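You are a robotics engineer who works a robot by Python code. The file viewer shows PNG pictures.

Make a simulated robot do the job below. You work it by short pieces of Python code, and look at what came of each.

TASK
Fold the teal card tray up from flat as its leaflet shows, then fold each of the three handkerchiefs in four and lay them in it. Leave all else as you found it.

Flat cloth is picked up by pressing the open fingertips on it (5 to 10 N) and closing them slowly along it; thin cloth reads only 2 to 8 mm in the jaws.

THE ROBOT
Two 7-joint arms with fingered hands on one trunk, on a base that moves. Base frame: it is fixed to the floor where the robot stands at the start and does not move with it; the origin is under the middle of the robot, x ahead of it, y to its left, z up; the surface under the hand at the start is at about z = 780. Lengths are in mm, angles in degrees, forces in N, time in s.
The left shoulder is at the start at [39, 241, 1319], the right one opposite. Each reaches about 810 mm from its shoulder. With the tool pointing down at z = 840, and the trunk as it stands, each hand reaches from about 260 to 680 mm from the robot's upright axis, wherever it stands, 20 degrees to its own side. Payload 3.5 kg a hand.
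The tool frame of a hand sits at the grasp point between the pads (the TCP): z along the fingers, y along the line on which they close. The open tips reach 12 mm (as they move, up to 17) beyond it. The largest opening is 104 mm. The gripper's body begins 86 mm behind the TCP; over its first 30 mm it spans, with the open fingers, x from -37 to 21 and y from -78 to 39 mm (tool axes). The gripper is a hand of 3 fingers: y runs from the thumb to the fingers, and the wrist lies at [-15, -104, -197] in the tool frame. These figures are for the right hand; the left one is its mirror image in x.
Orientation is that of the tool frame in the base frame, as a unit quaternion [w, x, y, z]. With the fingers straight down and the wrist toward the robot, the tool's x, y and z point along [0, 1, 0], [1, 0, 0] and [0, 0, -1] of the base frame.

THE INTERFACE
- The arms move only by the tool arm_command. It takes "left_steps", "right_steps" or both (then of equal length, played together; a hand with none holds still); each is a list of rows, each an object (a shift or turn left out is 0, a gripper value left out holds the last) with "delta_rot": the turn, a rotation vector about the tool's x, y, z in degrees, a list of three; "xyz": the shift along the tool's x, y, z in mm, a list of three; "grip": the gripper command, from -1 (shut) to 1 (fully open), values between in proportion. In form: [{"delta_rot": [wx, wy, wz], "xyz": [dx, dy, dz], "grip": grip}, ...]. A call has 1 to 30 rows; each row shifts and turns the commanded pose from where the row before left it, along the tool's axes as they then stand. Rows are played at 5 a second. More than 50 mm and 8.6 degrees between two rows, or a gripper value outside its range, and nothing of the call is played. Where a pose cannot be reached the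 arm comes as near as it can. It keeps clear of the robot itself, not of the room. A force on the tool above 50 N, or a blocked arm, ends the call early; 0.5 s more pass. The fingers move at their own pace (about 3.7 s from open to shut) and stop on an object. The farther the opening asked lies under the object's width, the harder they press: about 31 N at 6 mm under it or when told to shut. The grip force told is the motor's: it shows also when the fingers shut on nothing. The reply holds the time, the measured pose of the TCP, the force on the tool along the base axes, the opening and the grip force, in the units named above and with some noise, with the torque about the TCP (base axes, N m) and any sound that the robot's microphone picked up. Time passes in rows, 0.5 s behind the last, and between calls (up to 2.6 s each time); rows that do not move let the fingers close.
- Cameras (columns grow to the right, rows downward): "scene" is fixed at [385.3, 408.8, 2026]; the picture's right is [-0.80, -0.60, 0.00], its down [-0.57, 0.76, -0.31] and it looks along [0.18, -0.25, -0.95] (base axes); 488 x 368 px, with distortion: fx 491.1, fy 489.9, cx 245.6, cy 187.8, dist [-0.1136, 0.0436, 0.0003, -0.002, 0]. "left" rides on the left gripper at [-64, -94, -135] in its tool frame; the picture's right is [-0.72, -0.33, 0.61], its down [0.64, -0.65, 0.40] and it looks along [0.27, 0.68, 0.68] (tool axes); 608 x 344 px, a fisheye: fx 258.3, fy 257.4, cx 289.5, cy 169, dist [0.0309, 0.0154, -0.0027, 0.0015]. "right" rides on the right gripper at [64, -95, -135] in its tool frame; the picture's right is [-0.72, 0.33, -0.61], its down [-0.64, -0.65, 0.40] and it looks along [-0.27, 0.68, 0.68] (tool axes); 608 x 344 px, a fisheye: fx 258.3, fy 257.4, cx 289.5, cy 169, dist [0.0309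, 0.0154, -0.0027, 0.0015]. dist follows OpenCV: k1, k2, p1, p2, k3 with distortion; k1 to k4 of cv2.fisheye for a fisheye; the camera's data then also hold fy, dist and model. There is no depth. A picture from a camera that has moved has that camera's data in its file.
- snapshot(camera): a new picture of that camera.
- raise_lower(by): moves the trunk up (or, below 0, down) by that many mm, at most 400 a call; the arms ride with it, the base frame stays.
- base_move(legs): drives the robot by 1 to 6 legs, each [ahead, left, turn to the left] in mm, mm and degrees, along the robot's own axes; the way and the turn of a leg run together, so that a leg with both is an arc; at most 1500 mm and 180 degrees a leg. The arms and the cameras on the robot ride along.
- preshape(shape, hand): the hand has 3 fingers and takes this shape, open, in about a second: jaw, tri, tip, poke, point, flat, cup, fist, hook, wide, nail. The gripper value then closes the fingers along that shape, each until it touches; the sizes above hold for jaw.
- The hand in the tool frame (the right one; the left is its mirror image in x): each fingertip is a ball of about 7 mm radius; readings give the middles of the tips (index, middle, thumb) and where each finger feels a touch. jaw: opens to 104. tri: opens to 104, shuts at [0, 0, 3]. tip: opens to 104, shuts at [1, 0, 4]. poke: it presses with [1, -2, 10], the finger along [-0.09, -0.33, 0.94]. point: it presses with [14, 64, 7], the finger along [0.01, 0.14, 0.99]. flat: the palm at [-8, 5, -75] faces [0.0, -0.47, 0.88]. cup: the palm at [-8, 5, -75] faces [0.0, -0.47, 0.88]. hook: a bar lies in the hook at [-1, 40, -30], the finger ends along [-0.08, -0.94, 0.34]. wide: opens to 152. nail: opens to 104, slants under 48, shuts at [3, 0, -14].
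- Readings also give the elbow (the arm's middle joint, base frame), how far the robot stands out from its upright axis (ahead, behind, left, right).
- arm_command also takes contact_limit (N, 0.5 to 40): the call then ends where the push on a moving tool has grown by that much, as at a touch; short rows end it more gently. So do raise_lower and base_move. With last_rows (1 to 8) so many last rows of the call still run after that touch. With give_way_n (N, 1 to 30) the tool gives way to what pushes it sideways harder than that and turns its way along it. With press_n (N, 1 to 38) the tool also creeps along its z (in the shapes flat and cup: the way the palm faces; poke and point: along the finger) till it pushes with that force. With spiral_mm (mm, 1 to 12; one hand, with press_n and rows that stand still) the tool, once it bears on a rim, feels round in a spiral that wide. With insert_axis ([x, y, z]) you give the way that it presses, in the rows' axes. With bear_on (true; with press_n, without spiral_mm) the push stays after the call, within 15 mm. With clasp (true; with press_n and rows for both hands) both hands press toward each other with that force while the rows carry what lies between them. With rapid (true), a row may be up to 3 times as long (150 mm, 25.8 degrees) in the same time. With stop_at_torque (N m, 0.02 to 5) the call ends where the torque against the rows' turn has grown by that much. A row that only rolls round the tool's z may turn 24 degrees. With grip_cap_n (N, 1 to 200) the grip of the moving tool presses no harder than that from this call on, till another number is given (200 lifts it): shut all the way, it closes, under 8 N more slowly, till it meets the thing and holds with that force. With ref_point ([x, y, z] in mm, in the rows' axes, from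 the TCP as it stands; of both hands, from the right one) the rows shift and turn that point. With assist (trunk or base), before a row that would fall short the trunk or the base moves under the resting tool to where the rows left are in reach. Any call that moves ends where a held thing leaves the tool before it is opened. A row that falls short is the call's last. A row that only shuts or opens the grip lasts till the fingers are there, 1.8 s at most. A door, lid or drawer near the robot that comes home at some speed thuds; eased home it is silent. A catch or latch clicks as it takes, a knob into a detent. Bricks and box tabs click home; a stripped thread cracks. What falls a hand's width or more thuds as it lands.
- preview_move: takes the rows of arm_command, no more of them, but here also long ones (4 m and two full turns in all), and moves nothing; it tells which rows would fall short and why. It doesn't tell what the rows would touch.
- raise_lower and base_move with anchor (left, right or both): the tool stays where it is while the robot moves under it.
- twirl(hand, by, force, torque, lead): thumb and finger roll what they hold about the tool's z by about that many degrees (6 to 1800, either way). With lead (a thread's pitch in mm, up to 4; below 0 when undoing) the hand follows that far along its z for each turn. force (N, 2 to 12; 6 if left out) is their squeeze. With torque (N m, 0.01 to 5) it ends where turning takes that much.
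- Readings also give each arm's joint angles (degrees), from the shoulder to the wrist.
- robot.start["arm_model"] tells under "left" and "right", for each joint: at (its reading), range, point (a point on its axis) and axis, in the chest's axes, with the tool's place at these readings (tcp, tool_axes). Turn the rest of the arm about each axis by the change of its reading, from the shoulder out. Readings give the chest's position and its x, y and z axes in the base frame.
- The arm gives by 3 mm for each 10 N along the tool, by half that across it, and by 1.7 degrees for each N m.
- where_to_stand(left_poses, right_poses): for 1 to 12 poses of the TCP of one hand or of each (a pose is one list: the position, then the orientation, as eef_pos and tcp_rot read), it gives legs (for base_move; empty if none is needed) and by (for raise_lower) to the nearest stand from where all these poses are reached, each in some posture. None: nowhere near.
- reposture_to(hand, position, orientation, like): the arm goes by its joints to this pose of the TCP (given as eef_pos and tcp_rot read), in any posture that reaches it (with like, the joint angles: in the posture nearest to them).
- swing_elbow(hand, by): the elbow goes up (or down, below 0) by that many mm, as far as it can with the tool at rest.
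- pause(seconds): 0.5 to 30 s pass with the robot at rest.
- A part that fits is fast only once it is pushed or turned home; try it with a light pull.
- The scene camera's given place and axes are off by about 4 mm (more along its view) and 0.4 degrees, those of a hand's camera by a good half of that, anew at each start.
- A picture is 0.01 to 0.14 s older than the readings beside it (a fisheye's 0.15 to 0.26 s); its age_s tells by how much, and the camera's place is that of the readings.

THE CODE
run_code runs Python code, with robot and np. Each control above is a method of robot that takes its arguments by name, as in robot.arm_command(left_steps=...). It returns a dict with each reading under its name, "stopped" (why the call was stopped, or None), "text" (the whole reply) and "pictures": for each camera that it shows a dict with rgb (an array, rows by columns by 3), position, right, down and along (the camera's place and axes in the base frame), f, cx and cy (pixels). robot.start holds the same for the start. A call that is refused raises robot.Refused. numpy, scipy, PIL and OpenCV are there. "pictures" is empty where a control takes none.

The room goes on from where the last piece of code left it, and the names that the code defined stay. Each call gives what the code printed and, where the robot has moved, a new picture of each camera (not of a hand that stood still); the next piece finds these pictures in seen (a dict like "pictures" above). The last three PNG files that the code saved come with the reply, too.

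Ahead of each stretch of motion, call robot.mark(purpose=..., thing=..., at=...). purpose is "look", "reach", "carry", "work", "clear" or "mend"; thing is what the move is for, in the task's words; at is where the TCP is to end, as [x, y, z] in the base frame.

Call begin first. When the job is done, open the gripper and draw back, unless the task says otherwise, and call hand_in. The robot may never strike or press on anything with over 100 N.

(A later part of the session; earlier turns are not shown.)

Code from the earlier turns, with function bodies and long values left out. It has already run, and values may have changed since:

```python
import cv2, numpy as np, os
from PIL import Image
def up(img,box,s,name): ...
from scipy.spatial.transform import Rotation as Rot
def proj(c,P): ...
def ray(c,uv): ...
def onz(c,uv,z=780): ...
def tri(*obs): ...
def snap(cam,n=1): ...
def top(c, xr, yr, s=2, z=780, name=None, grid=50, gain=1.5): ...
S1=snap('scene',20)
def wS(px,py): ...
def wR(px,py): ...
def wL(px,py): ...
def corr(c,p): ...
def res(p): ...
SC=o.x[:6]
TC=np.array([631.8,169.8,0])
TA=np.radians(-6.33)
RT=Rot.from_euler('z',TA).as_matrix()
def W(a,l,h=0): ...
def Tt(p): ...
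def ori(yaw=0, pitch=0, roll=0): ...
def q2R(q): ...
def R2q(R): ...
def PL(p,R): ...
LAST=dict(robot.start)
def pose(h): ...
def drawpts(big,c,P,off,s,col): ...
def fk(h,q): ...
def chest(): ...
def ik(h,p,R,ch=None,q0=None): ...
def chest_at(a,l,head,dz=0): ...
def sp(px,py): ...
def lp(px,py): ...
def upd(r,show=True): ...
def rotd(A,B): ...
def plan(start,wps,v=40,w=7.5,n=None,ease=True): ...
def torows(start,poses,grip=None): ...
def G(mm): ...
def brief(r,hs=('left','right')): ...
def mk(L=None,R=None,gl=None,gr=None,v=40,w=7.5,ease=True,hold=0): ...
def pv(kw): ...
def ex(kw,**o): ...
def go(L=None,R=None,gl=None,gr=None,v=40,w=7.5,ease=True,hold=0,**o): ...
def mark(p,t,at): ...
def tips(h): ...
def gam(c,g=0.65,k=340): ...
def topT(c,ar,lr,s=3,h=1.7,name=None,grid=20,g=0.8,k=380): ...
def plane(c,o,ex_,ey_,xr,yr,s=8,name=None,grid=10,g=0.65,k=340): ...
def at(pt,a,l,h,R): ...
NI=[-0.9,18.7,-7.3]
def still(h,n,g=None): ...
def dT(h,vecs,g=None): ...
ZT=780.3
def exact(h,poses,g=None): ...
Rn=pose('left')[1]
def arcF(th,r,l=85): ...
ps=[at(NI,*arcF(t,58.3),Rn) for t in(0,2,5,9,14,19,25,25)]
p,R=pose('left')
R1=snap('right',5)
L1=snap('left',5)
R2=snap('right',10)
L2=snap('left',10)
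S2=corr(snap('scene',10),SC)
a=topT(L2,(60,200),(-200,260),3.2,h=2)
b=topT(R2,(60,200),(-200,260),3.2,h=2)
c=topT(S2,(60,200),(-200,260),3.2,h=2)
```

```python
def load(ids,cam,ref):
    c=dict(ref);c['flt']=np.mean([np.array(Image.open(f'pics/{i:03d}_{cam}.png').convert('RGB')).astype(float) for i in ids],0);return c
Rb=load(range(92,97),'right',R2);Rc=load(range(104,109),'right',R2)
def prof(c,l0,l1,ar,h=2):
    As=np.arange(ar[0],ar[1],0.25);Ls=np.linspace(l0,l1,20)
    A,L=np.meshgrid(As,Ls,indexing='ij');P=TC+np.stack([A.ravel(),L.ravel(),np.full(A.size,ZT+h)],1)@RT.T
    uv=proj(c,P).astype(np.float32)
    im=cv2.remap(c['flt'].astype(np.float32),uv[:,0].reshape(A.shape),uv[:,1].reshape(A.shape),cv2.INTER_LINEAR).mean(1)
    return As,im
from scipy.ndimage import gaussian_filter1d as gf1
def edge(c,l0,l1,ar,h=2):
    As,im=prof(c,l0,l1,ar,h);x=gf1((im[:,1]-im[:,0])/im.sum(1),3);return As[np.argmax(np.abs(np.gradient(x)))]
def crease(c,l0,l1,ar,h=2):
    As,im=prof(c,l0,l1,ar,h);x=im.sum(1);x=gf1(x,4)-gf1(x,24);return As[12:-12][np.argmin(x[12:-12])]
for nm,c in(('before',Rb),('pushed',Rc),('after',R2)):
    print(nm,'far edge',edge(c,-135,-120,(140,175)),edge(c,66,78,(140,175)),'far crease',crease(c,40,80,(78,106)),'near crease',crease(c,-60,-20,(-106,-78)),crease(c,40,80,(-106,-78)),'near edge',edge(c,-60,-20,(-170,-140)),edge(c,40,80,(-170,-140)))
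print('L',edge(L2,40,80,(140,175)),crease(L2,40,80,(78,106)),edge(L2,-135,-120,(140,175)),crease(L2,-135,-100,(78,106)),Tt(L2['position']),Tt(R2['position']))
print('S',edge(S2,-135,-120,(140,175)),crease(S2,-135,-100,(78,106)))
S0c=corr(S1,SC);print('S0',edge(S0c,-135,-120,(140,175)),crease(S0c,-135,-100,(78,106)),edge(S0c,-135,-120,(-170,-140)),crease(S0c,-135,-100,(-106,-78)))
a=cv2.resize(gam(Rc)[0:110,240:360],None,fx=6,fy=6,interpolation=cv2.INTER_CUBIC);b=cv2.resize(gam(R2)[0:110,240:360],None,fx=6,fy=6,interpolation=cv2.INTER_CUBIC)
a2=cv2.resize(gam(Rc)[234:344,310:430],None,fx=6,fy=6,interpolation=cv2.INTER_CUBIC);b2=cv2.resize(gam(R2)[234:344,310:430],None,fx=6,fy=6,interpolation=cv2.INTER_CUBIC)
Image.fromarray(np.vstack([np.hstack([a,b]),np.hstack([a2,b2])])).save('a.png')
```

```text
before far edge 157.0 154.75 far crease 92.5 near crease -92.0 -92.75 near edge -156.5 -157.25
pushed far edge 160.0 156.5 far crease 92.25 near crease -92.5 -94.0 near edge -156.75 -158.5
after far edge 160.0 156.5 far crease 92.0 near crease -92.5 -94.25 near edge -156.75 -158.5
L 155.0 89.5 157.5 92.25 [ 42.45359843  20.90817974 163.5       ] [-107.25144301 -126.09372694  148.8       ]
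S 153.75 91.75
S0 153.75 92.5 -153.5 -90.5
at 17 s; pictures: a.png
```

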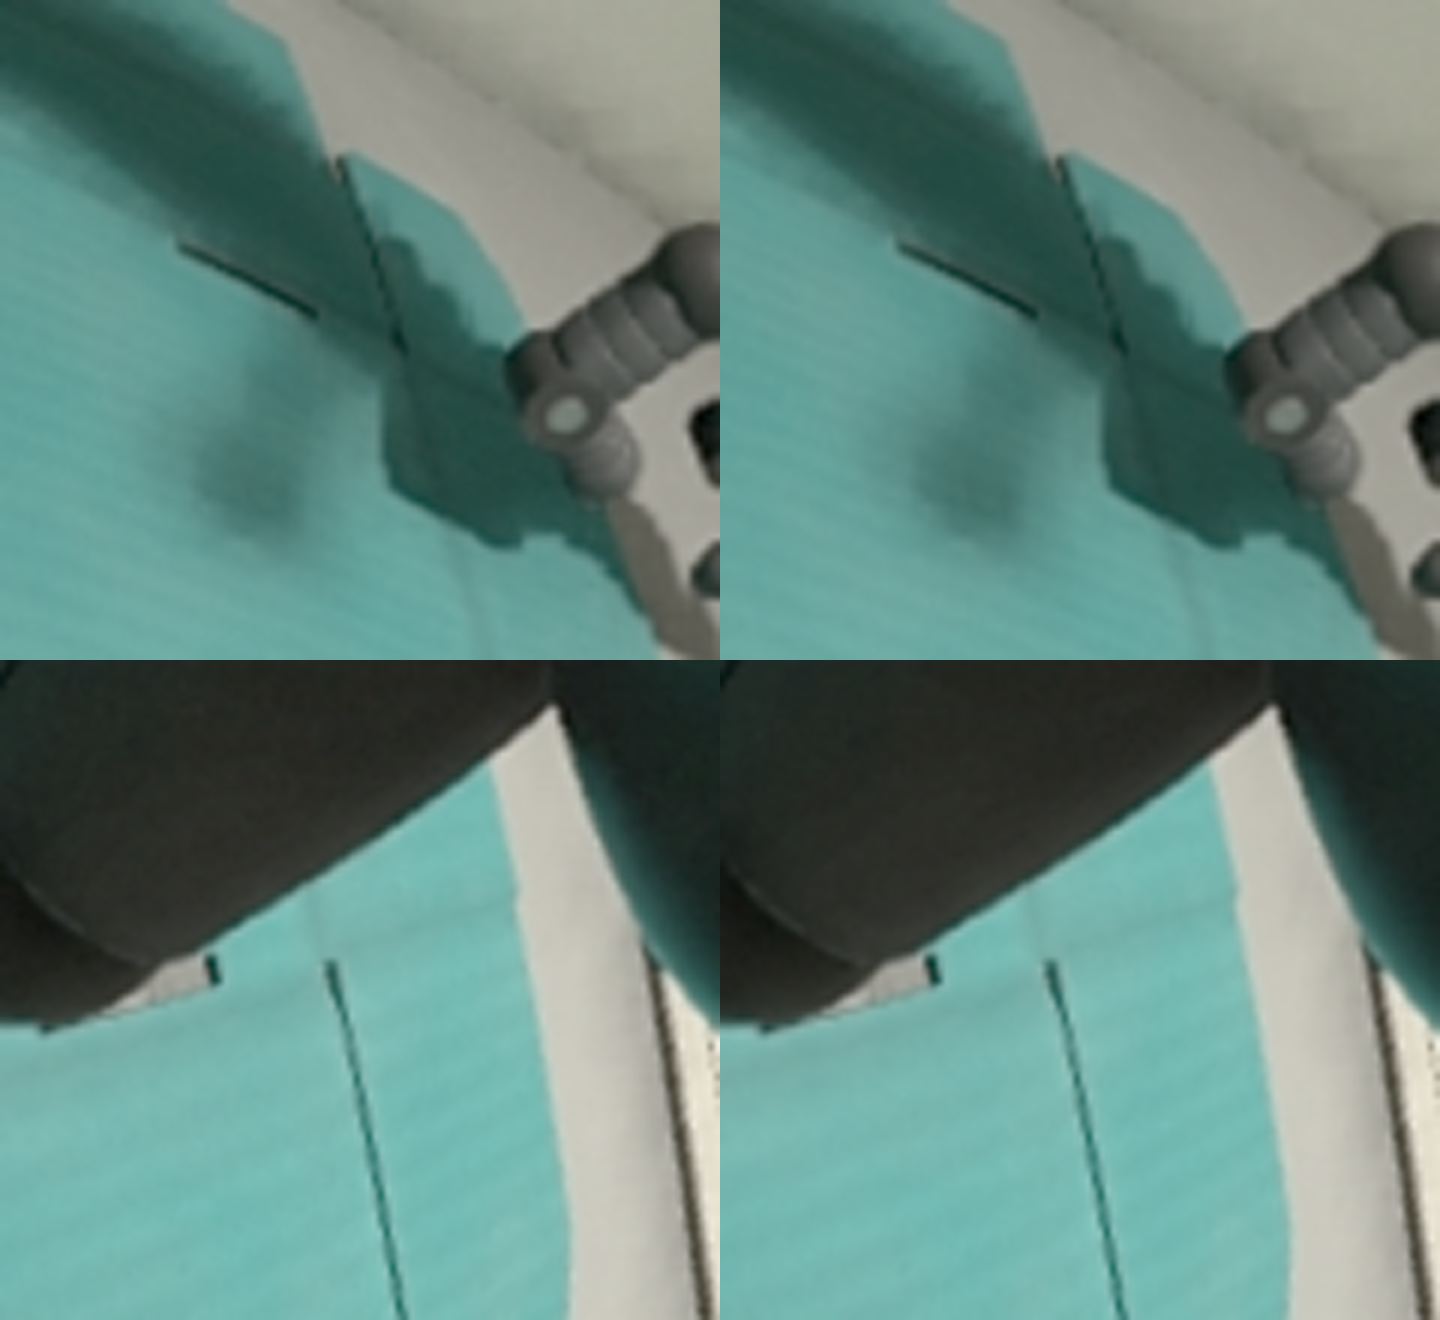

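```python
mark('mend','teal card tray',at(NI,152,62,0,ori(0,-5))[0])
go(L=[at(NI,158,72,14,ori(0,-5)),at(NI,160,62,3,ori(0,-5))],v=15)
r=ex(dT('left',[[0,0,0]]*2+[[-1.5,0,0]]*7+[[0,0,0]]*2),press_n=2);p,R=pose('left');print('nail',Tt(p+R@NI),tips('left'))
Ra=snap('right',6);La=snap('left',6)
def rep(c): print('far edge',edge(c,-135,-120,(140,200)),'near crease',crease(c,-60,-20,(-106,-78)),crease(c,40,80,(-106,-78)),'near edge',edge(c,-60,-20,(-170,-140)),edge(c,40,80,(-170,-140)))
rep(Ra)
up(gam(Ra),(300,30,420,130),9,'a.png')
up(gam(La),(220,130,350,290),6,'b.png')
```

```text
t 18.3 stopped: None
  left T [141.7  62.6  -2.6] F(T) [ 0.   0.  -0.1] gap 35.4 gf 0.1 elb [-213.  157.  190.] q [36, 13, -29, 78, 14, -68, 20]
   > right_still pressing with: 12
   > right_touch: [-, [-9.1, 48.2, 11.7], [2.8, -54.2, 11.1]]
   > left joints allow a turn about the tool's z of: [70.0, -80.0]
t 20.8 stopped: None
  left T [131.3  62.2  -4.4] F(T) [ 2.3 -0.1  2.5] gap 36.4 gf 0.0 elb [-223.  160.  185.] q [34, 14, -29, 81, 13, -68, 21]
   > left_mean force: [2.11, -0.54, 2.59]
   > left_touch: [[-3.0, 22.0, -7.4], -, -]
   > right_mean force: [-2.22, 0.76, 12.16]
   > right_still pressing with: 12
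   > right_touch: [-, [-8.5, 48.4, 12.6], [4.4, -53.6, 11.3]]
   > left joints allow a turn about the tool's z of: [80.0, -90.0]
nail [150.59180978  61.30885818   1.31946637] [[158.05914207  61.44098028   7.81958115]
 [131.13670896  72.00706357  42.44862213]
 [107.29637853  60.37648627  12.76919631]]
far edge 159.5 near crease -92.5 -94.0 near edge -156.75 -158.5
at 21 s; pictures: scene, left, a.png, b.png
```

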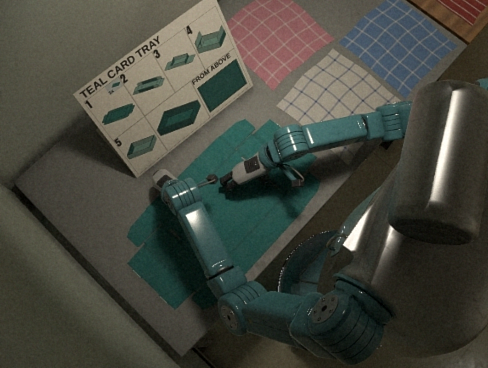

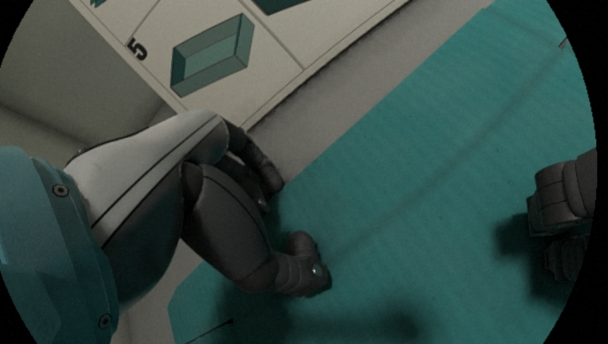

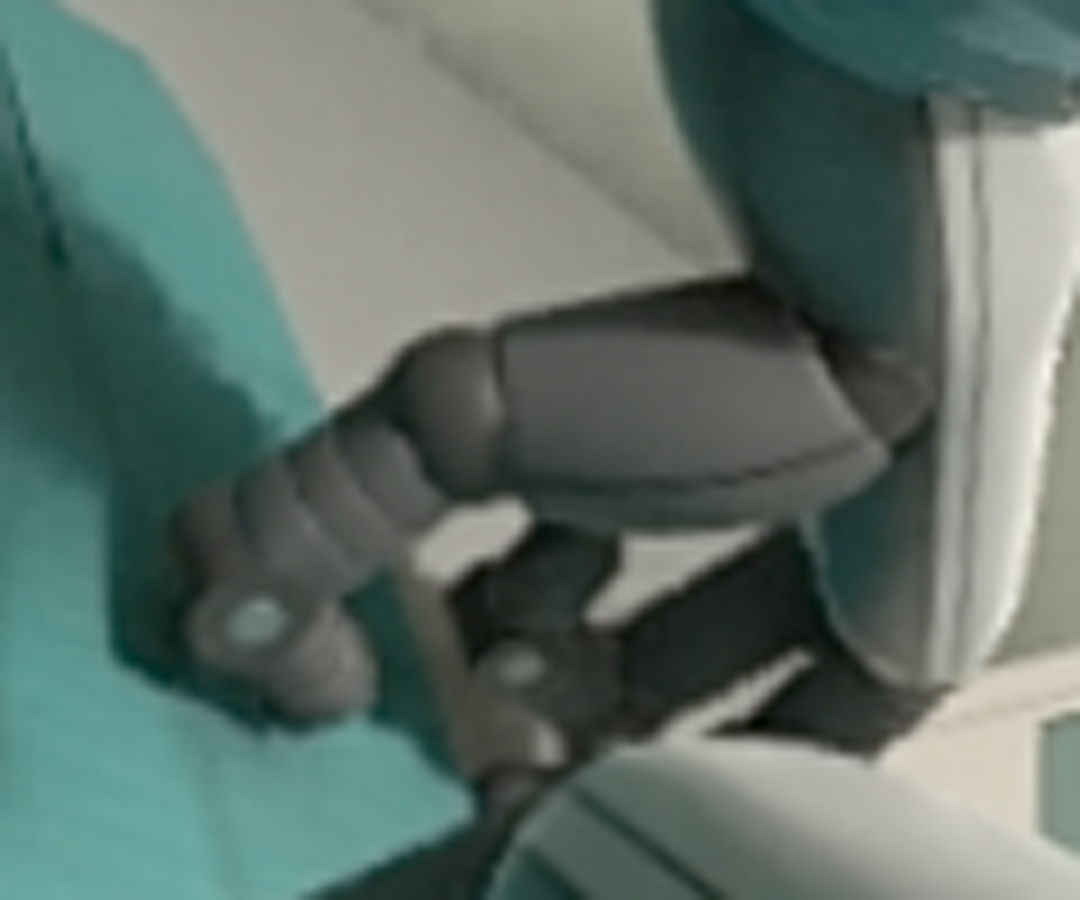

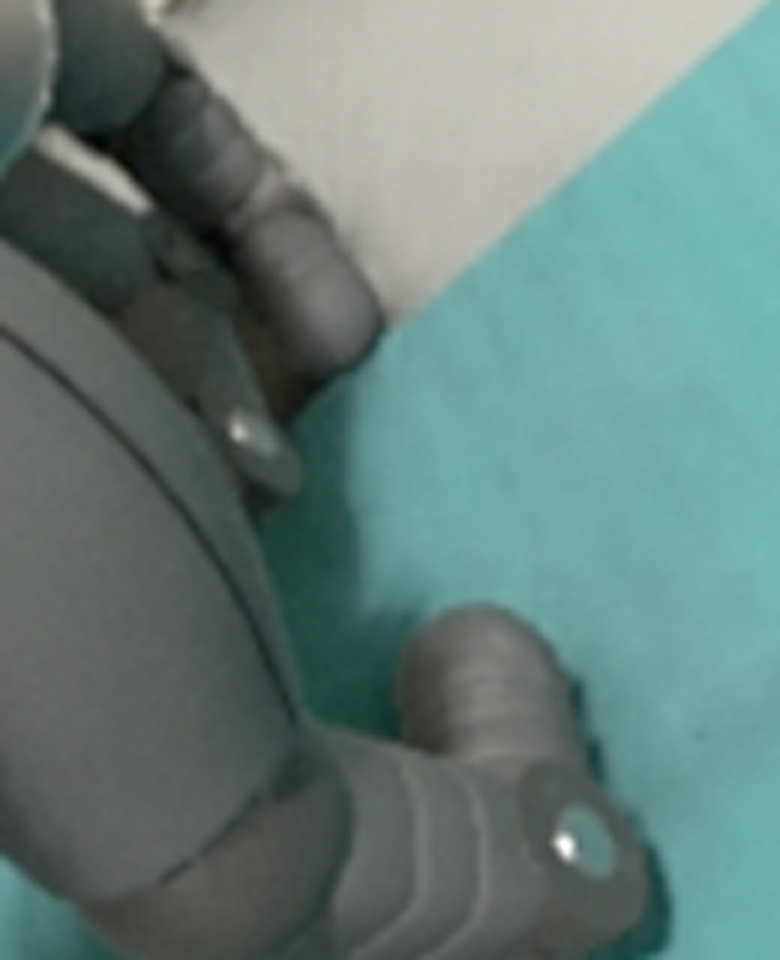

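```python
mark('work','teal card tray',at(NI,148,62,7,ori(0,-5))[0])
r=ex(dT('left',[[-1,0,0.5],[-0.7,0,1.5],[-0.3,0,2],[-0.3,0,2.5],[0,0,0],[0,0,0]]));p,R=pose('left');print('nail',Tt(p+R@NI),tips('left'))
Ra=snap('right',6);La=snap('left',6);rep(Ra)
up(gam(Ra),(300,30,420,130),9,'a.png')
up(gam(La),(220,130,350,290),6,'b.png')
```

```text
t 22.5 stopped: None
  left T [128.8  63.6  -0. ] F(T) [ 4.3  0.9 -1.6] gap 36.9 gf 0.0 elb [-224.  161.  185.] q [33, 14, -29, 82, 14, -70, 21]
   > left_mean force: [3.79, 0.0, -1.54]
   > left_touch: [[3.2, 21.0, -6.8], -, -]
   > right_mean force: [-3.24, 1.42, 12.51]
   > right_still pressing with: 12
   > right_touch: [-, [-8.7, 46.7, 11.9], [3.7, -53.1, 11.8]]
   > left joints allow a turn about the tool's z of: [80.0, -90.0]
nail [148.0517532   62.71750331   5.60559948] [[155.93903409  61.63296098  11.8285062 ]
 [128.83681646  73.31471378  46.87356934]
 [104.82334325  61.76107007  17.30388179]]
far edge 162.75 near crease -93.25 -95.5 near edge -157.5 -159.75
at 22 s; pictures: scene, left, a.png, b.png
```

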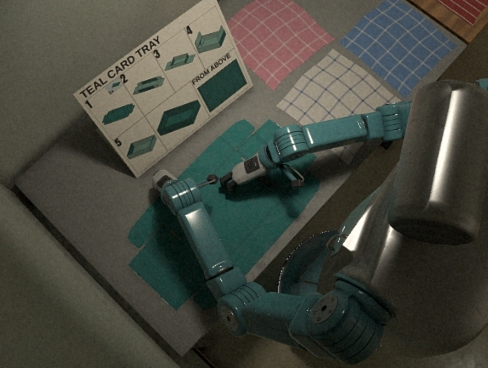

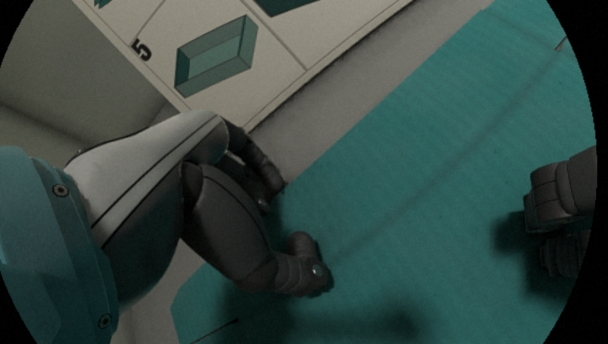

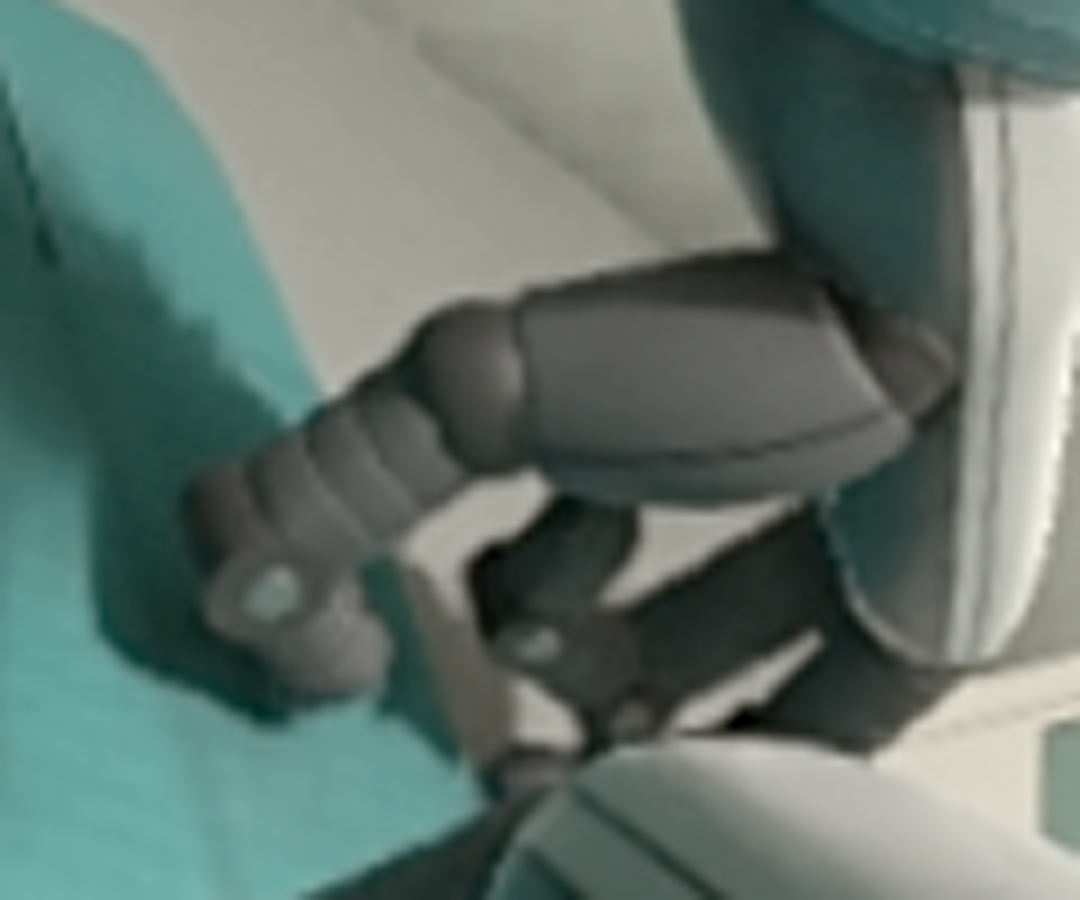

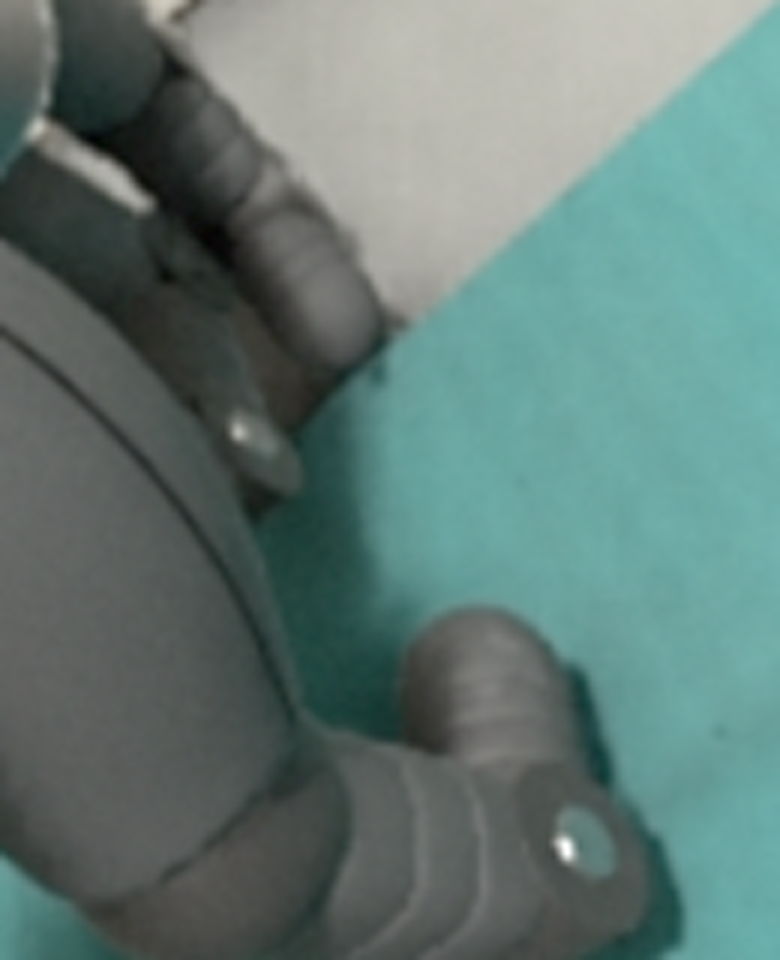

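```python
def arcrows(ths,r0,dr=0,sgn=1):
    rs=np.linspace(r0,r0+dr,len(ths));P=np.array([[sgn*r*np.cos(np.radians(t)),0,r*np.sin(np.radians(t))] for t,r in zip(ths,rs)])
    return list(np.diff(P,axis=0))
mark('work','teal card tray',at(NI,143,62,21,ori(0,-5))[0])
r=ex(dT('left',arcrows([4,6,9,12,15,18,20],57,-1)+[[0,0,0]]*2));p,R=pose('left');print('nail',Tt(p+R@NI),tips('left'))
Ra=snap('right',6);La=snap('left',6);rep(Ra)
up(gam(Ra),(280,10,440,150),7,'a.png')
```

```text
t 24.6 stopped: None
  left T [123.9  62.6  16.3] F(T) [ 0.1  0.  -0.4] gap 35.8 gf 0.0 elb [-226.  165.  185.] q [33, 15, -28, 86, 14, -73, 21]
   > left_mean force: [0.05, 0.02, -0.35]
   > right_mean force: [-2.58, -0.1, 12.11]
   > right_still pressing with: 12
   > right_touch: [-, [-9.3, 46.8, 12.1], [5.0, -53.5, 11.4]]
   > left joints allow a turn about the tool's z of: [90.0, -100.0]
nail [143.20904477  61.79701114  21.96528673] [[149.57261984  62.12772188  28.23948331]
 [123.87002846  72.50168207  63.14747302]
 [ 99.94608911  60.86637189  33.53726054]]
far edge 160.25 near crease -93.75 -96.5 near edge -158.25 -161.0
at 25 s; pictures: scene, left, a.png
```

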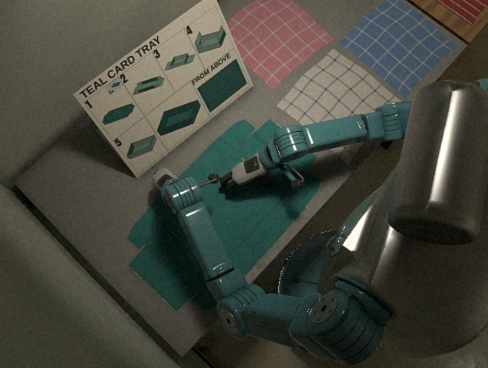

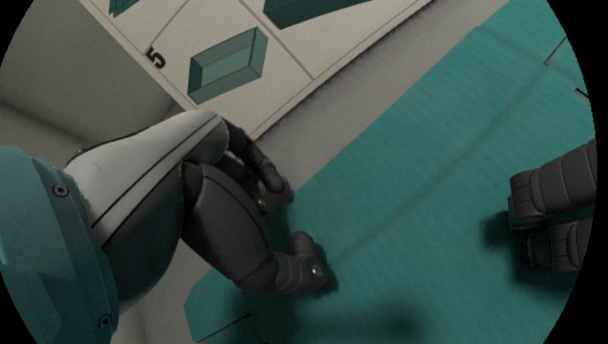

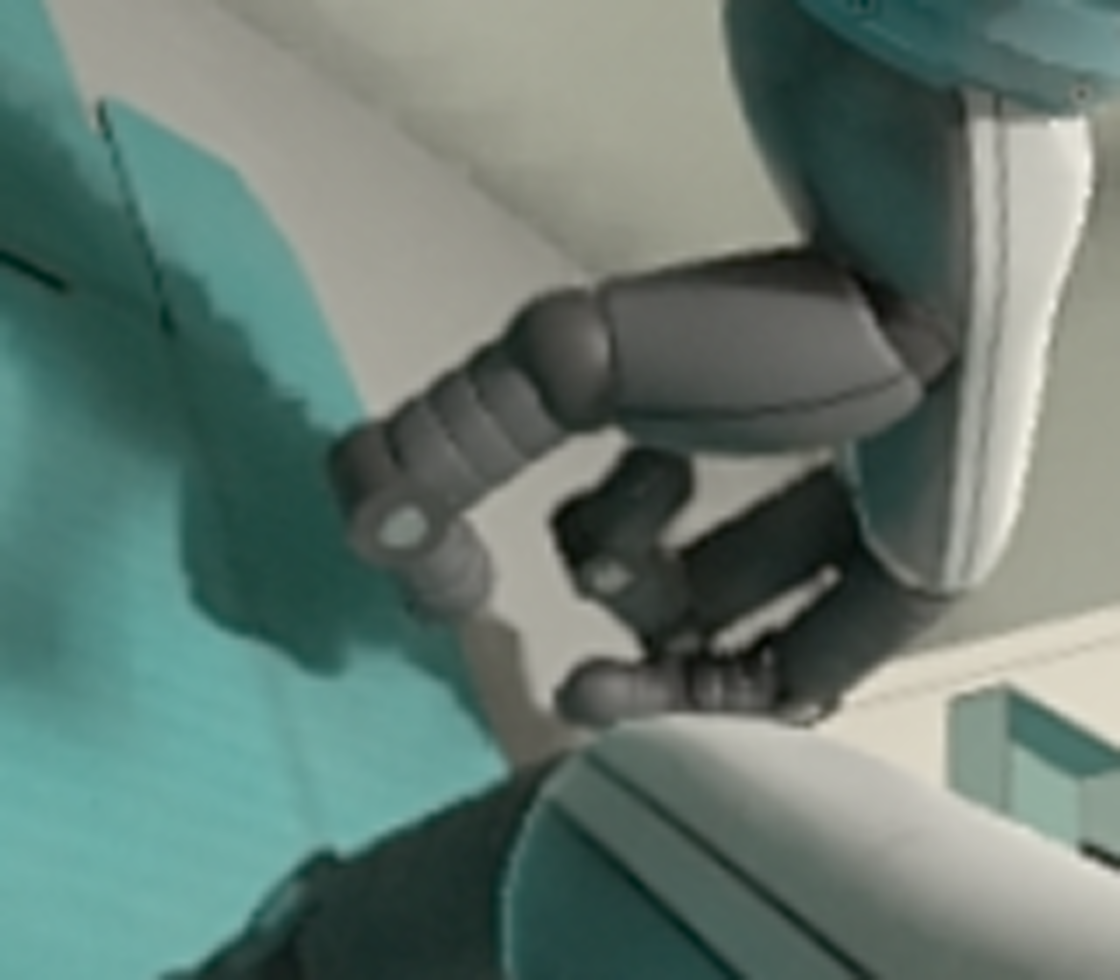

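```python
def chest_at(a,l,head,dz=-100):
    Rz=Rot.from_euler('z',np.degrees(TA)+head,degrees=True).as_matrix();p=W(a,l,0);p[2]=0
    return p+Rz@np.array([22.5-0.245*dz,0,1320.5+dz]),Rz@Rot.from_euler('y',3.1-0.0355*dz,degrees=True).as_matrix()
print(Tt([*LAST['robot x, y, heading'][:2],0]))
ac=-120
tests=[('left',W(ac+150,60,5),ori(0,0)),('left',W(ac+40,60,50),ori(0,0)),('left',W(ac-115,60,-12),ori(0,22)),('left',W(ac-60,60,50),ori(0,15)),('left',W(ac-115,60,-12),ori(-25,22)),('left',W(ac-100,200,40),ori(0,0)),('left',W(ac+100,200,40),ori(0,0)),('right',W(ac,-85,10),ori(55)),('right',W(ac-110,-85,10),ori(55)),('right',W(ac-70,-250,0),ori(70,20)),('right',W(ac-70,-120,130),ori(70,10))]
for stn in[(-535,-158,6,-100),(-570,-158,6,-100),(-535,-158,6,-50),(-570,-158,6,-50)]:
    print(stn)
    for h,p,R in tests:
        e,q,el=ik(h,p,R,chest_at(*stn));print('  ',h,Tt(p).round(),round(e,1),q.round(),el.round())
```

```text
[-405.63225789 -159.09280738 -780.3       ]
(-535, -158, 6, -100)
   left [30. 60.  5.] 0.0 [ 34.  13. -29.  80.  11. -64.  22.] [-341.  158.  186.]
   left [-80.  60.  50.] 0.0 [ 18.  21. -27. 114.   9. -80.  27.] [-423.  194.  163.]
   left [-235.   60.  -12.] 0.1 [-31.  25. -22. 125. -38. -33.  51.] [-652.  189.  200.]
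   left [-180.   60.   50.] 0.0 [ -6.  38. -34. 135. -15. -63.  50.] [-542.  258.  192.]
   left [-235.   60.  -12.] 0.0 [-26.  41. -20. 122.   6. -17.  16.] [-616.  268.  227.]
   left [-220.  200.   40.] 0.0 [-20.  31.  10. 131.  28. -66.   9.] [-601.  239.  198.]
   left [-20. 200.  40.] 0.0 [ 25.  31. -17.  94.  29. -66.  11.] [-400.  249.  199.]
   right [-120.  -85.   10.] 0.0 [ 29.  12. -52. 100.  21. -67.   7.] [-311. -416.  167.]
   right [-230.  -85.   10.] 0.0 [ 15.  14. -59. 117.   6. -73.  15.] [-378. -433.  145.]
   right [-190. -250.   -0.] 0.0 [ 19.  58. -61. 116.  65. -15. -30.] [-367. -627.  266.]
   right [-190. -120.  130.] 0.0 [ 28.  26. -49. 132.  37. -74.   3.] [-312. -489.  184.]
(-570, -158, 6, -100)
   left [30. 60.  5.] 0.0 [ 41.  10. -29.  69.  12. -60.  19.] [-345.  145.  203.]
   left [-80.  60.  50.] 0.0 [ 24.  19. -27. 106.  10. -78.  26.] [-429.  186.  169.]
   left [-235.   60.  -12.] 0.1 [-23.  25. -23. 122. -32. -36.  48.] [-655.  193.  183.]
   left [-180.   60.   50.] 0.0 [ -3.  30. -28. 130.  -9. -62.  39.] [-564.  226.  170.]
   left [-235.   60.  -12.] 0.0 [-17.  42. -24. 119.   9. -20.  17.] [-619.  273.  215.]
   left [-220.  200.   40.] 0.0 [-12.  35.   4. 126.  27. -67.  12.] [-598.  254.  194.]
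   left [-20. 200.  40.] 0.0 [ 32.  28. -19.  84.  28. -65.   8.] [-402.  237.  207.]
   right [-120.  -85.   10.] 0.0 [ 33.  11. -51.  93.  25. -65.   3.] [-326. -408.  176.]
   right [-230.  -85.   10.] 0.0 [ 20.  14. -56. 112.  11. -71.  13.] [-391. -429.  150.]
   right [-190. -250.   -0.] 0.0 [  2.  41. -29. 110.  74. -39. -51.] [-451. -578.  201.]
   right [-190. -120.  130.] 0.0 [ 31.  25. -46. 125.  41. -72.  -1.] [-331. -484.  190.]
(-535, -158, 6, -50)
   left [30. 60.  5.] 0.0 [ 34.  10. -30.  66.  10. -53.  21.] [-343.  143.  239.]
   left [-80.  60.  50.] 0.0 [ 15.  20. -28. 104.   7. -70.  27.] [-439.  186.  210.]
   left [-235.   60.  -12.] 0.0 [-30.  14. -15. 112. -34. -20.  42.] [-659.  138.  232.]
   left [-180.   60.   50.] 0.0 [-10.  32. -31. 124. -17. -52.  47.] [-566.  228.  227.]
   left [-235.   60.  -12.] 0.0 [-21.  38. -25. 110.   6. -10.  15.] [-609.  254.  258.]
   left [-220.  200.   40.] 0.0 [-20.  36.   1. 121.  24. -55.  14.] [-601.  254.  254.]
   left [-20. 200.  40.] 0.0 [ 25.  29. -20.  82.  28. -57.   9.] [-403.  236.  246.]
   right [-120.  -85.   10.] 0.0 [ 27.  11. -54.  89.  21. -57.   4.] [-325. -410.  216.]
   right [-230.  -85.   10.] 0.0 [ 13.  14. -59. 106.   6. -62.  13.] [-394. -434.  195.]
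   right [-190. -250.   -0.] 0.0 [ -2.  39. -32. 103.  79. -33. -63.] [-444. -569.  243.]
   right [-190. -120.  130.] 0.0 [ 24.  28. -52. 123.  35. -63.  -1.] [-335. -499.  232.]
(-570, -158, 6, -50)
   left [30. 60.  5.] 0.0 [ 42.   6. -30.  52.  12. -47.  18.] [-343.  127.  263.]
   left [-80.  60.  50.] 0.0 [ 21.  18. -29.  96.   8. -68.  25.] [-443.  177.  216.]
   left [-235.   60.  -12.] 0.0 [-25.  10. -13. 110. -21. -21.  26.] [-669.  118.  216.]
   left [-180.   60.   50.] 0.0 [ -4.  30. -31. 119. -13. -53.  44.] [-570.  221.  219.]
   left [-235.   60.  -12.] 0.0 [-13.  39. -29. 106.   8. -12.  16.] [-612.  258.  249.]
   left [-220.  200.   40.] 0.0 [-12.  37.  -5. 116.  24. -57.  16.] [-600.  263.  249.]
   left [-20. 200.  40.] 0.0 [ 32.  26. -22.  72.  28. -55.   6.] [-404.  222.  255.]
   right [-120.  -85.   10.] 0.0 [ 31.   9. -52.  81.  26. -54.  -1.] [-339. -399.  226.]
   right [-230.  -85.   10.] 0.0 [ 17.  13. -57. 102.  11. -61.  11.] [-406. -428.  200.]
   right [-190. -250.   -0.] 0.0 [  1.  32. -25.  97.  79. -42. -66.] [-468. -541.  226.]
   right [-190. -120.  130.] 0.0 [ 28.  26. -49. 117.  41. -62.  -6.] [-354. -491.  237.]
at 25 s; pictures: none, as the robot has not moved
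```

```python
mark('carry','teal card tray',W(-120,-85,13))
go(L=[(W(135,62,48),ori(0,0))],v=25)
r=upd(robot.base_move(legs=[[-118,13,0]]),False);brief(r)
r=upd(robot.preshape(shape='hook',hand='left'),False);brief(r,['left']);print(LAST['left_fingertips'],tips('left'),tips('right'))
Ra=snap('right',6);La=snap('left',6);Sa=corr(snap('scene',6),SC)
topT(Sa,(-320,240),(-380,380),2,h=2,name='a.png')
topT(Ra,(-320,100),(-250,320),2.5,h=2,name='b.png')
up(gam(Ra),(300,0,480,150),6,'c.png')
```

```text
t 25.7 stopped: None
  left T [135.3  61.6  47.7] F(T) [ 0.2 -0.2 -0.3] gap 35.8 gf 0.0 elb [-227.  168.  186.] q [33, 15, -28, 91, 12, -73, 22]
   > right_still pressing with: 12
   > right_touch: [[10.1, 43.0, 11.8], [-6.8, 44.3, 12.1], [3.9, -47.5, 12.2]]
   > left joints allow a turn about the tool's z of: [100.0, -110.0]
t 27.1 stopped: None
  left T [17.4 62.1 48.2] F(T) [ 0.  -0.2  0.2] gap 35.8 gf 0.1 elb [-345.  169.  186.] q [33, 15, -28, 91, 12, -73, 22]
  right T [-117.6  -83.5   13.3] F(T) [-3.4  0.4 10.3] gap 76.8 gf 0.4 elb [-306. -418.  166.] q [28, 12, -52, 101, 20, -67, 7]
   > right_touch: [-, [-9.8, 46.1, 11.6], [3.9, -54.9, 10.0]]
t 28.7 stopped: None
  left T [17.6 61.9 47.8] F(T) [-0.3 -0.   0.3] gap 40.0 gf 0.1 elb [-345.  169.  186.] q [33, 15, -28, 91, 12, -73, 22]
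   > right_touch: [-, [-7.6, 47.0, 12.8], -]
[[-8.1, 33.6, -15.6], [9.9, 37.7, -9.7], [-47.8, 50.4, -42.6]] [[51.16318624 53.75220822 63.40448176]
 [55.26810688 71.7779363  57.58702925]
 [67.93584378 13.93789115 90.25272407]] [[ -96.86316904  -42.01754699   10.61567887]
 [ -82.56095331  -51.75161193   10.95421236]
 [-145.60523604 -122.75318452   10.44913393]]
at 29 s; pictures: scene, right, left, a.png, b.png, c.png
```

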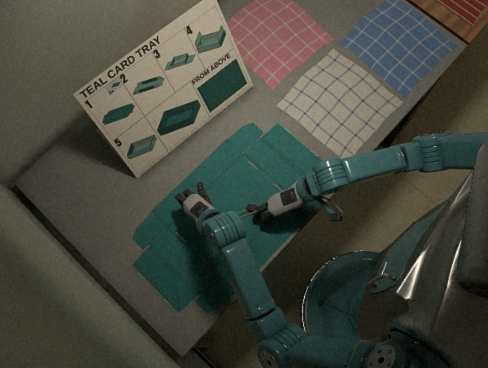

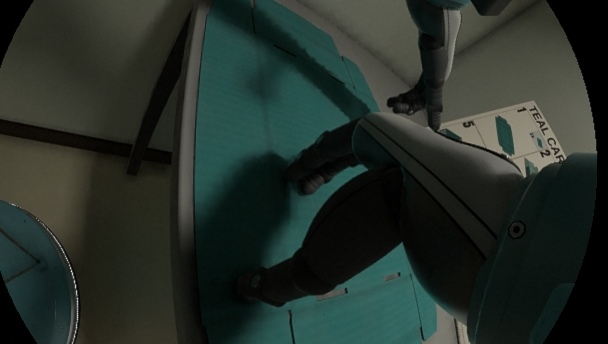

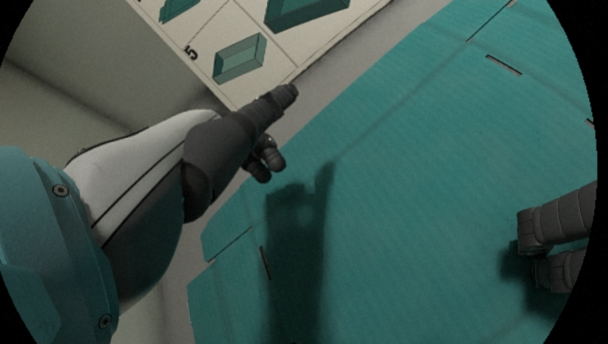

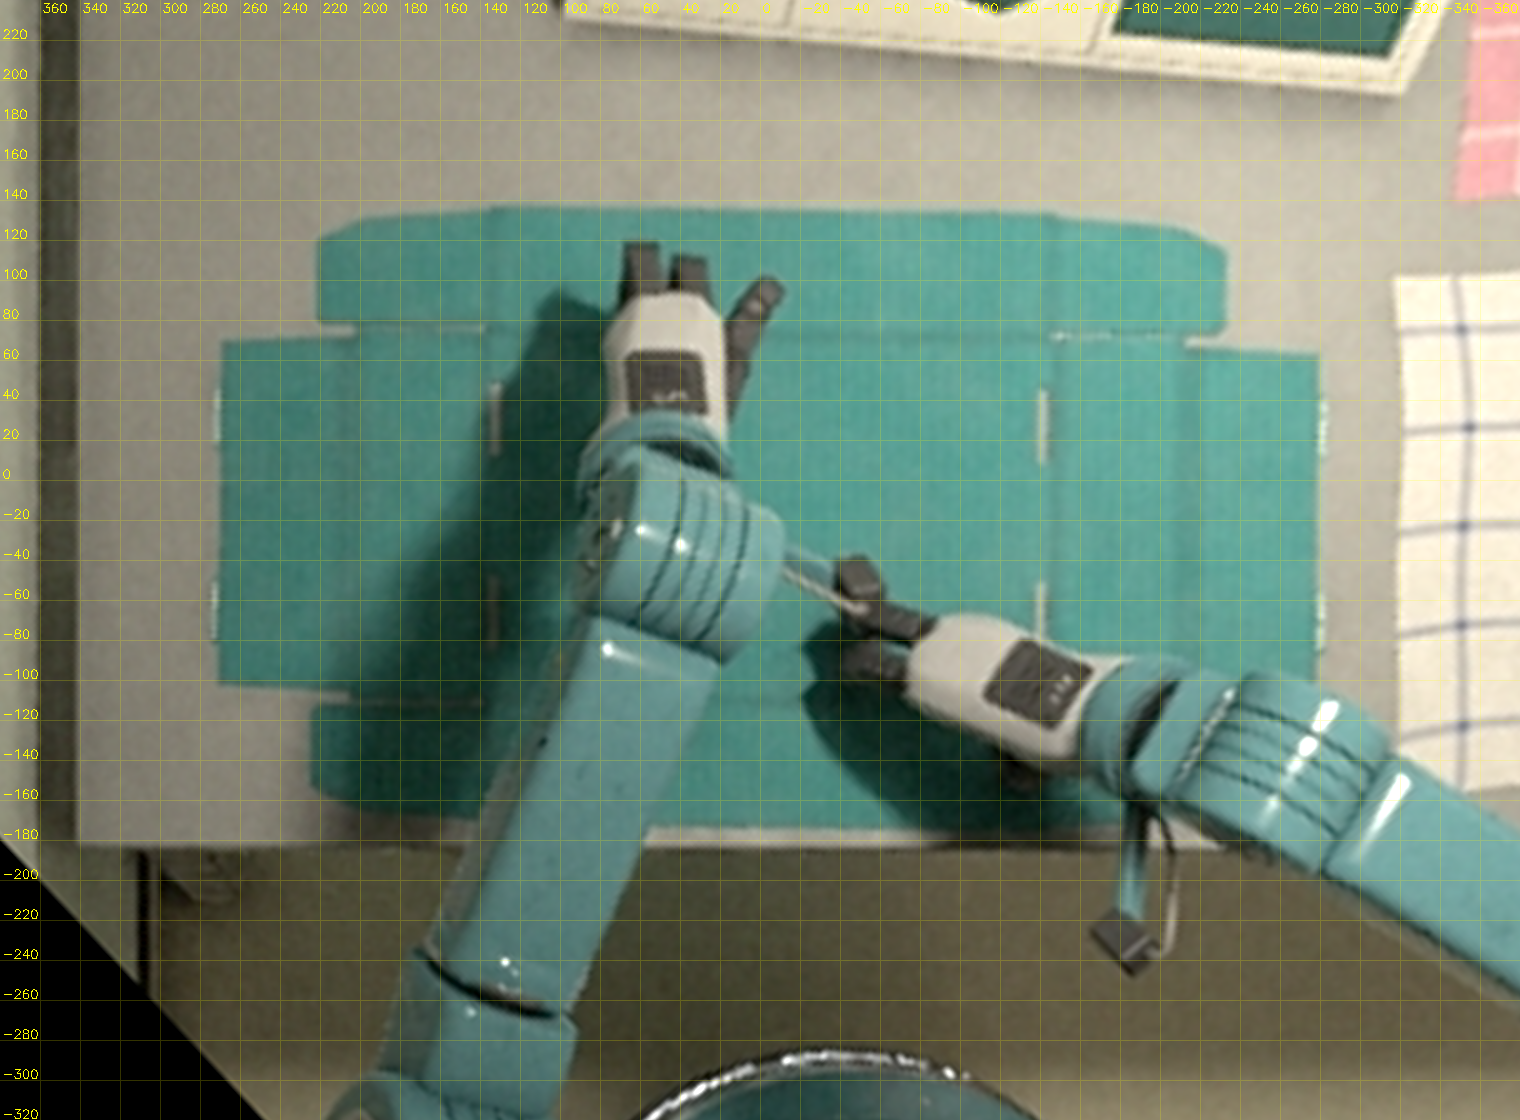

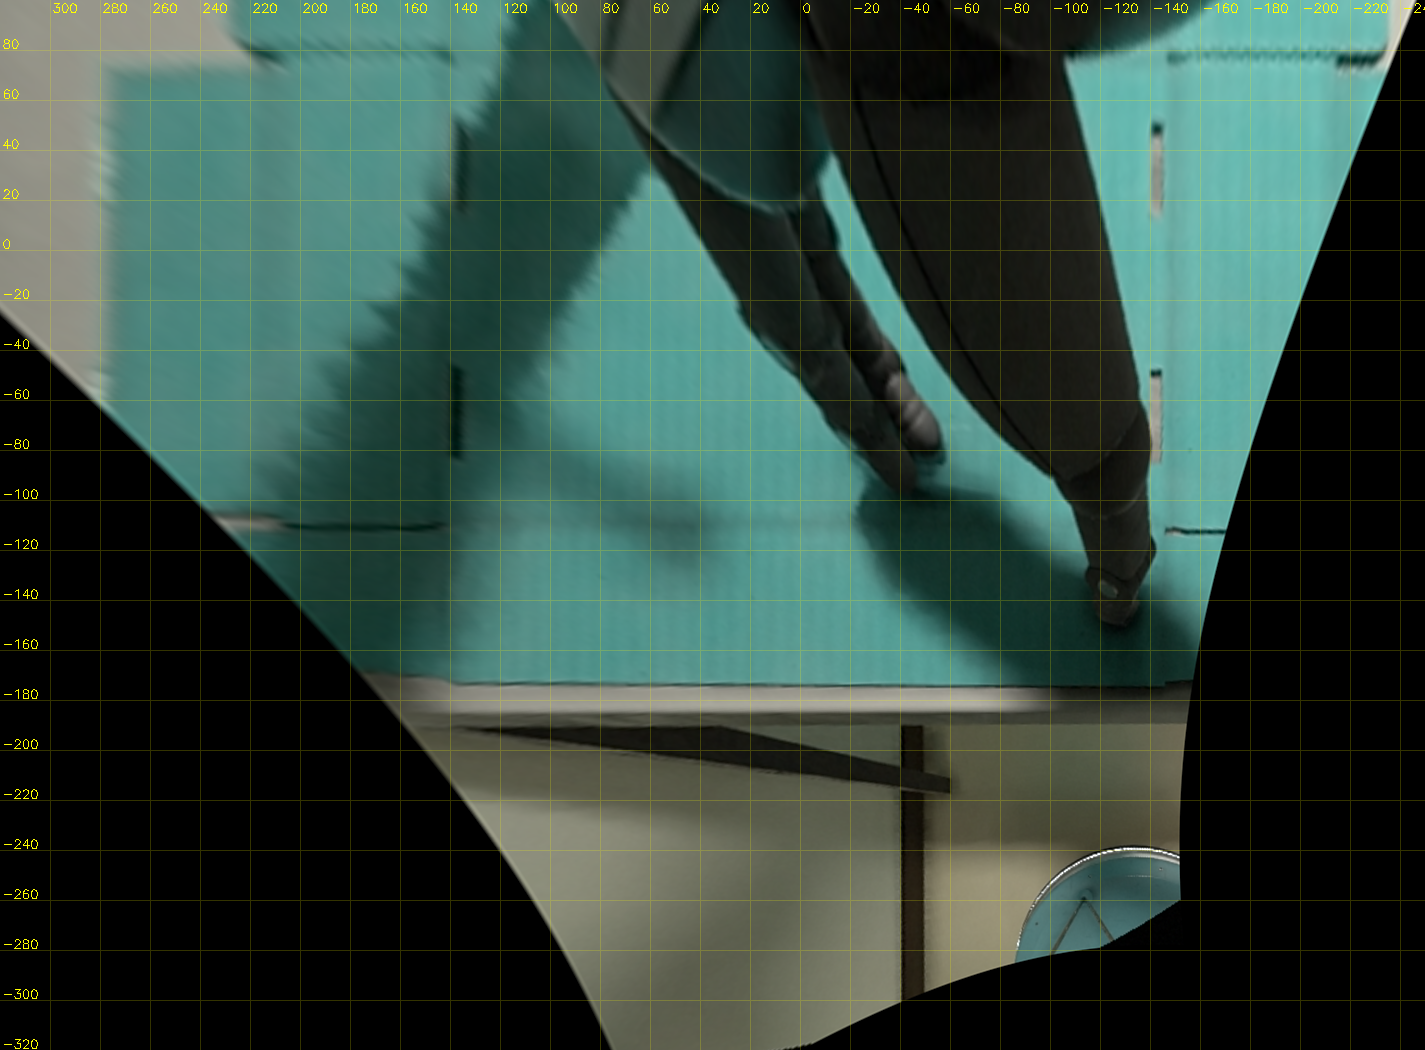

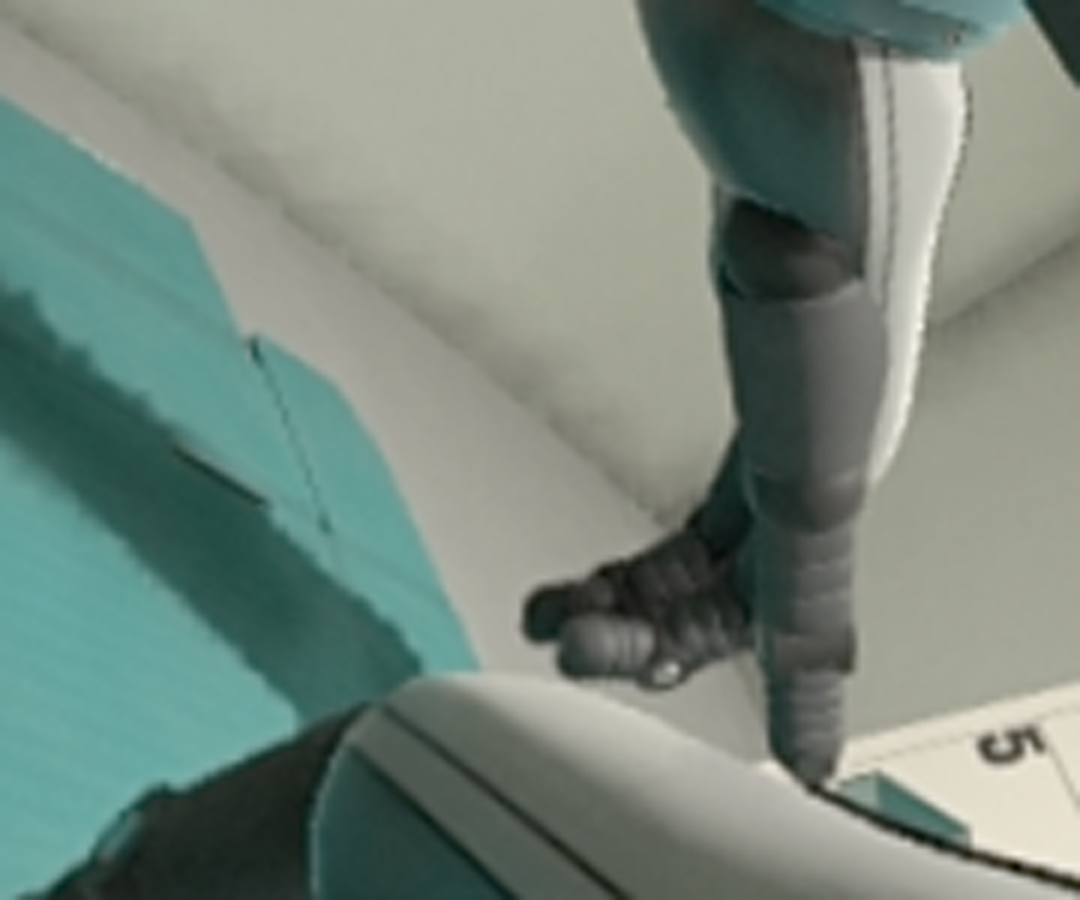

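```python
HM=[9.9,37.7,-9.7]
R_=ori(0,0)
mark('mend','teal card tray',at(HM,150,-2,7.5,R_)[0])
kw=mk(L=[at(HM,135,10,35,R_),at(HM,150,-2,20,R_),at(HM,150,-2,7.6,R_)],R=[(W(-135,-90,35),ori(55,4)),(W(-215,-85,40),ori(55,12))],v=30)
r=pv(kw)
if 'fall short' not in r['text']:
    ex(kw);print(tips('left'))
    mark('carry','teal card tray',at(HM,38,-2,7.5,R_)[0])
    go(L=[at(HM,38,-2,7.6,R_)],v=14);print(tips('left'))
Ra=snap('right',6);La=snap('left',6);Sa=corr(snap('scene',6),SC)
topT(Sa,(-320,240),(-380,380),2,h=2,name='a.png')
topT(Ra,(-320,100),(-250,320),2.5,h=2,name='b.png')
```

```text
preview 6 rows: every row is in reach
left fingertips at the last pose, as now bent (base frame): [[774.0, 134.0, 794.0], [781.0, 151.0, 788.0], [787.0, 93.0, 820.0]]
right fingertips at the last pose, as now bent (base frame): [[436.0, 147.0, 825.0], [448.0, 136.0, 825.0], [379.0, 74.0, 807.0]]
t 30.6 stopped: None
  left T [112.  -12.   -1.9] F(T) [ 0.1 -0.2  0.4] gap 40.0 gf 0.1 elb [-254.   88.  248.] q [53, -1, -39, 44, 11, -50, 27]
  right T [-214.5  -85.1   38.9] F(T) [0.3 0.9 0.3] gap 78.9 gf 0.1 elb [-392. -461.  147.] q [10, 18, -56, 123, 3, -61, 14]
   > left joints allow a turn about the tool's z of: [30.0, -30.0]
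   > right joints allow a turn about the tool's z of: [20.0, -260.0]
[[145.58369003 -20.05508516  13.7888366 ]
 [148.99148317  -2.07938861   7.81964239]
 [161.24486279 -60.64400973  40.18366318]]
t 32.8 stopped: None
  left T [  0.6 -12.2  -1.5] F(T) [0.4 0.  0.1] gap 40.0 gf 0.0 elb [-344.  144.  179.] q [33, 12, -41, 86, 5, -68, 36]
   > left joints allow a turn about the tool's z of: [100.0, -90.0]
[[ 34.27587916 -20.36378785  14.01085138]
 [ 37.66424253  -2.33902506   8.18016359]
 [ 50.02333326 -61.17059979  40.01550076]]
at 33 s; pictures: scene, right, left, a.png, b.png
```

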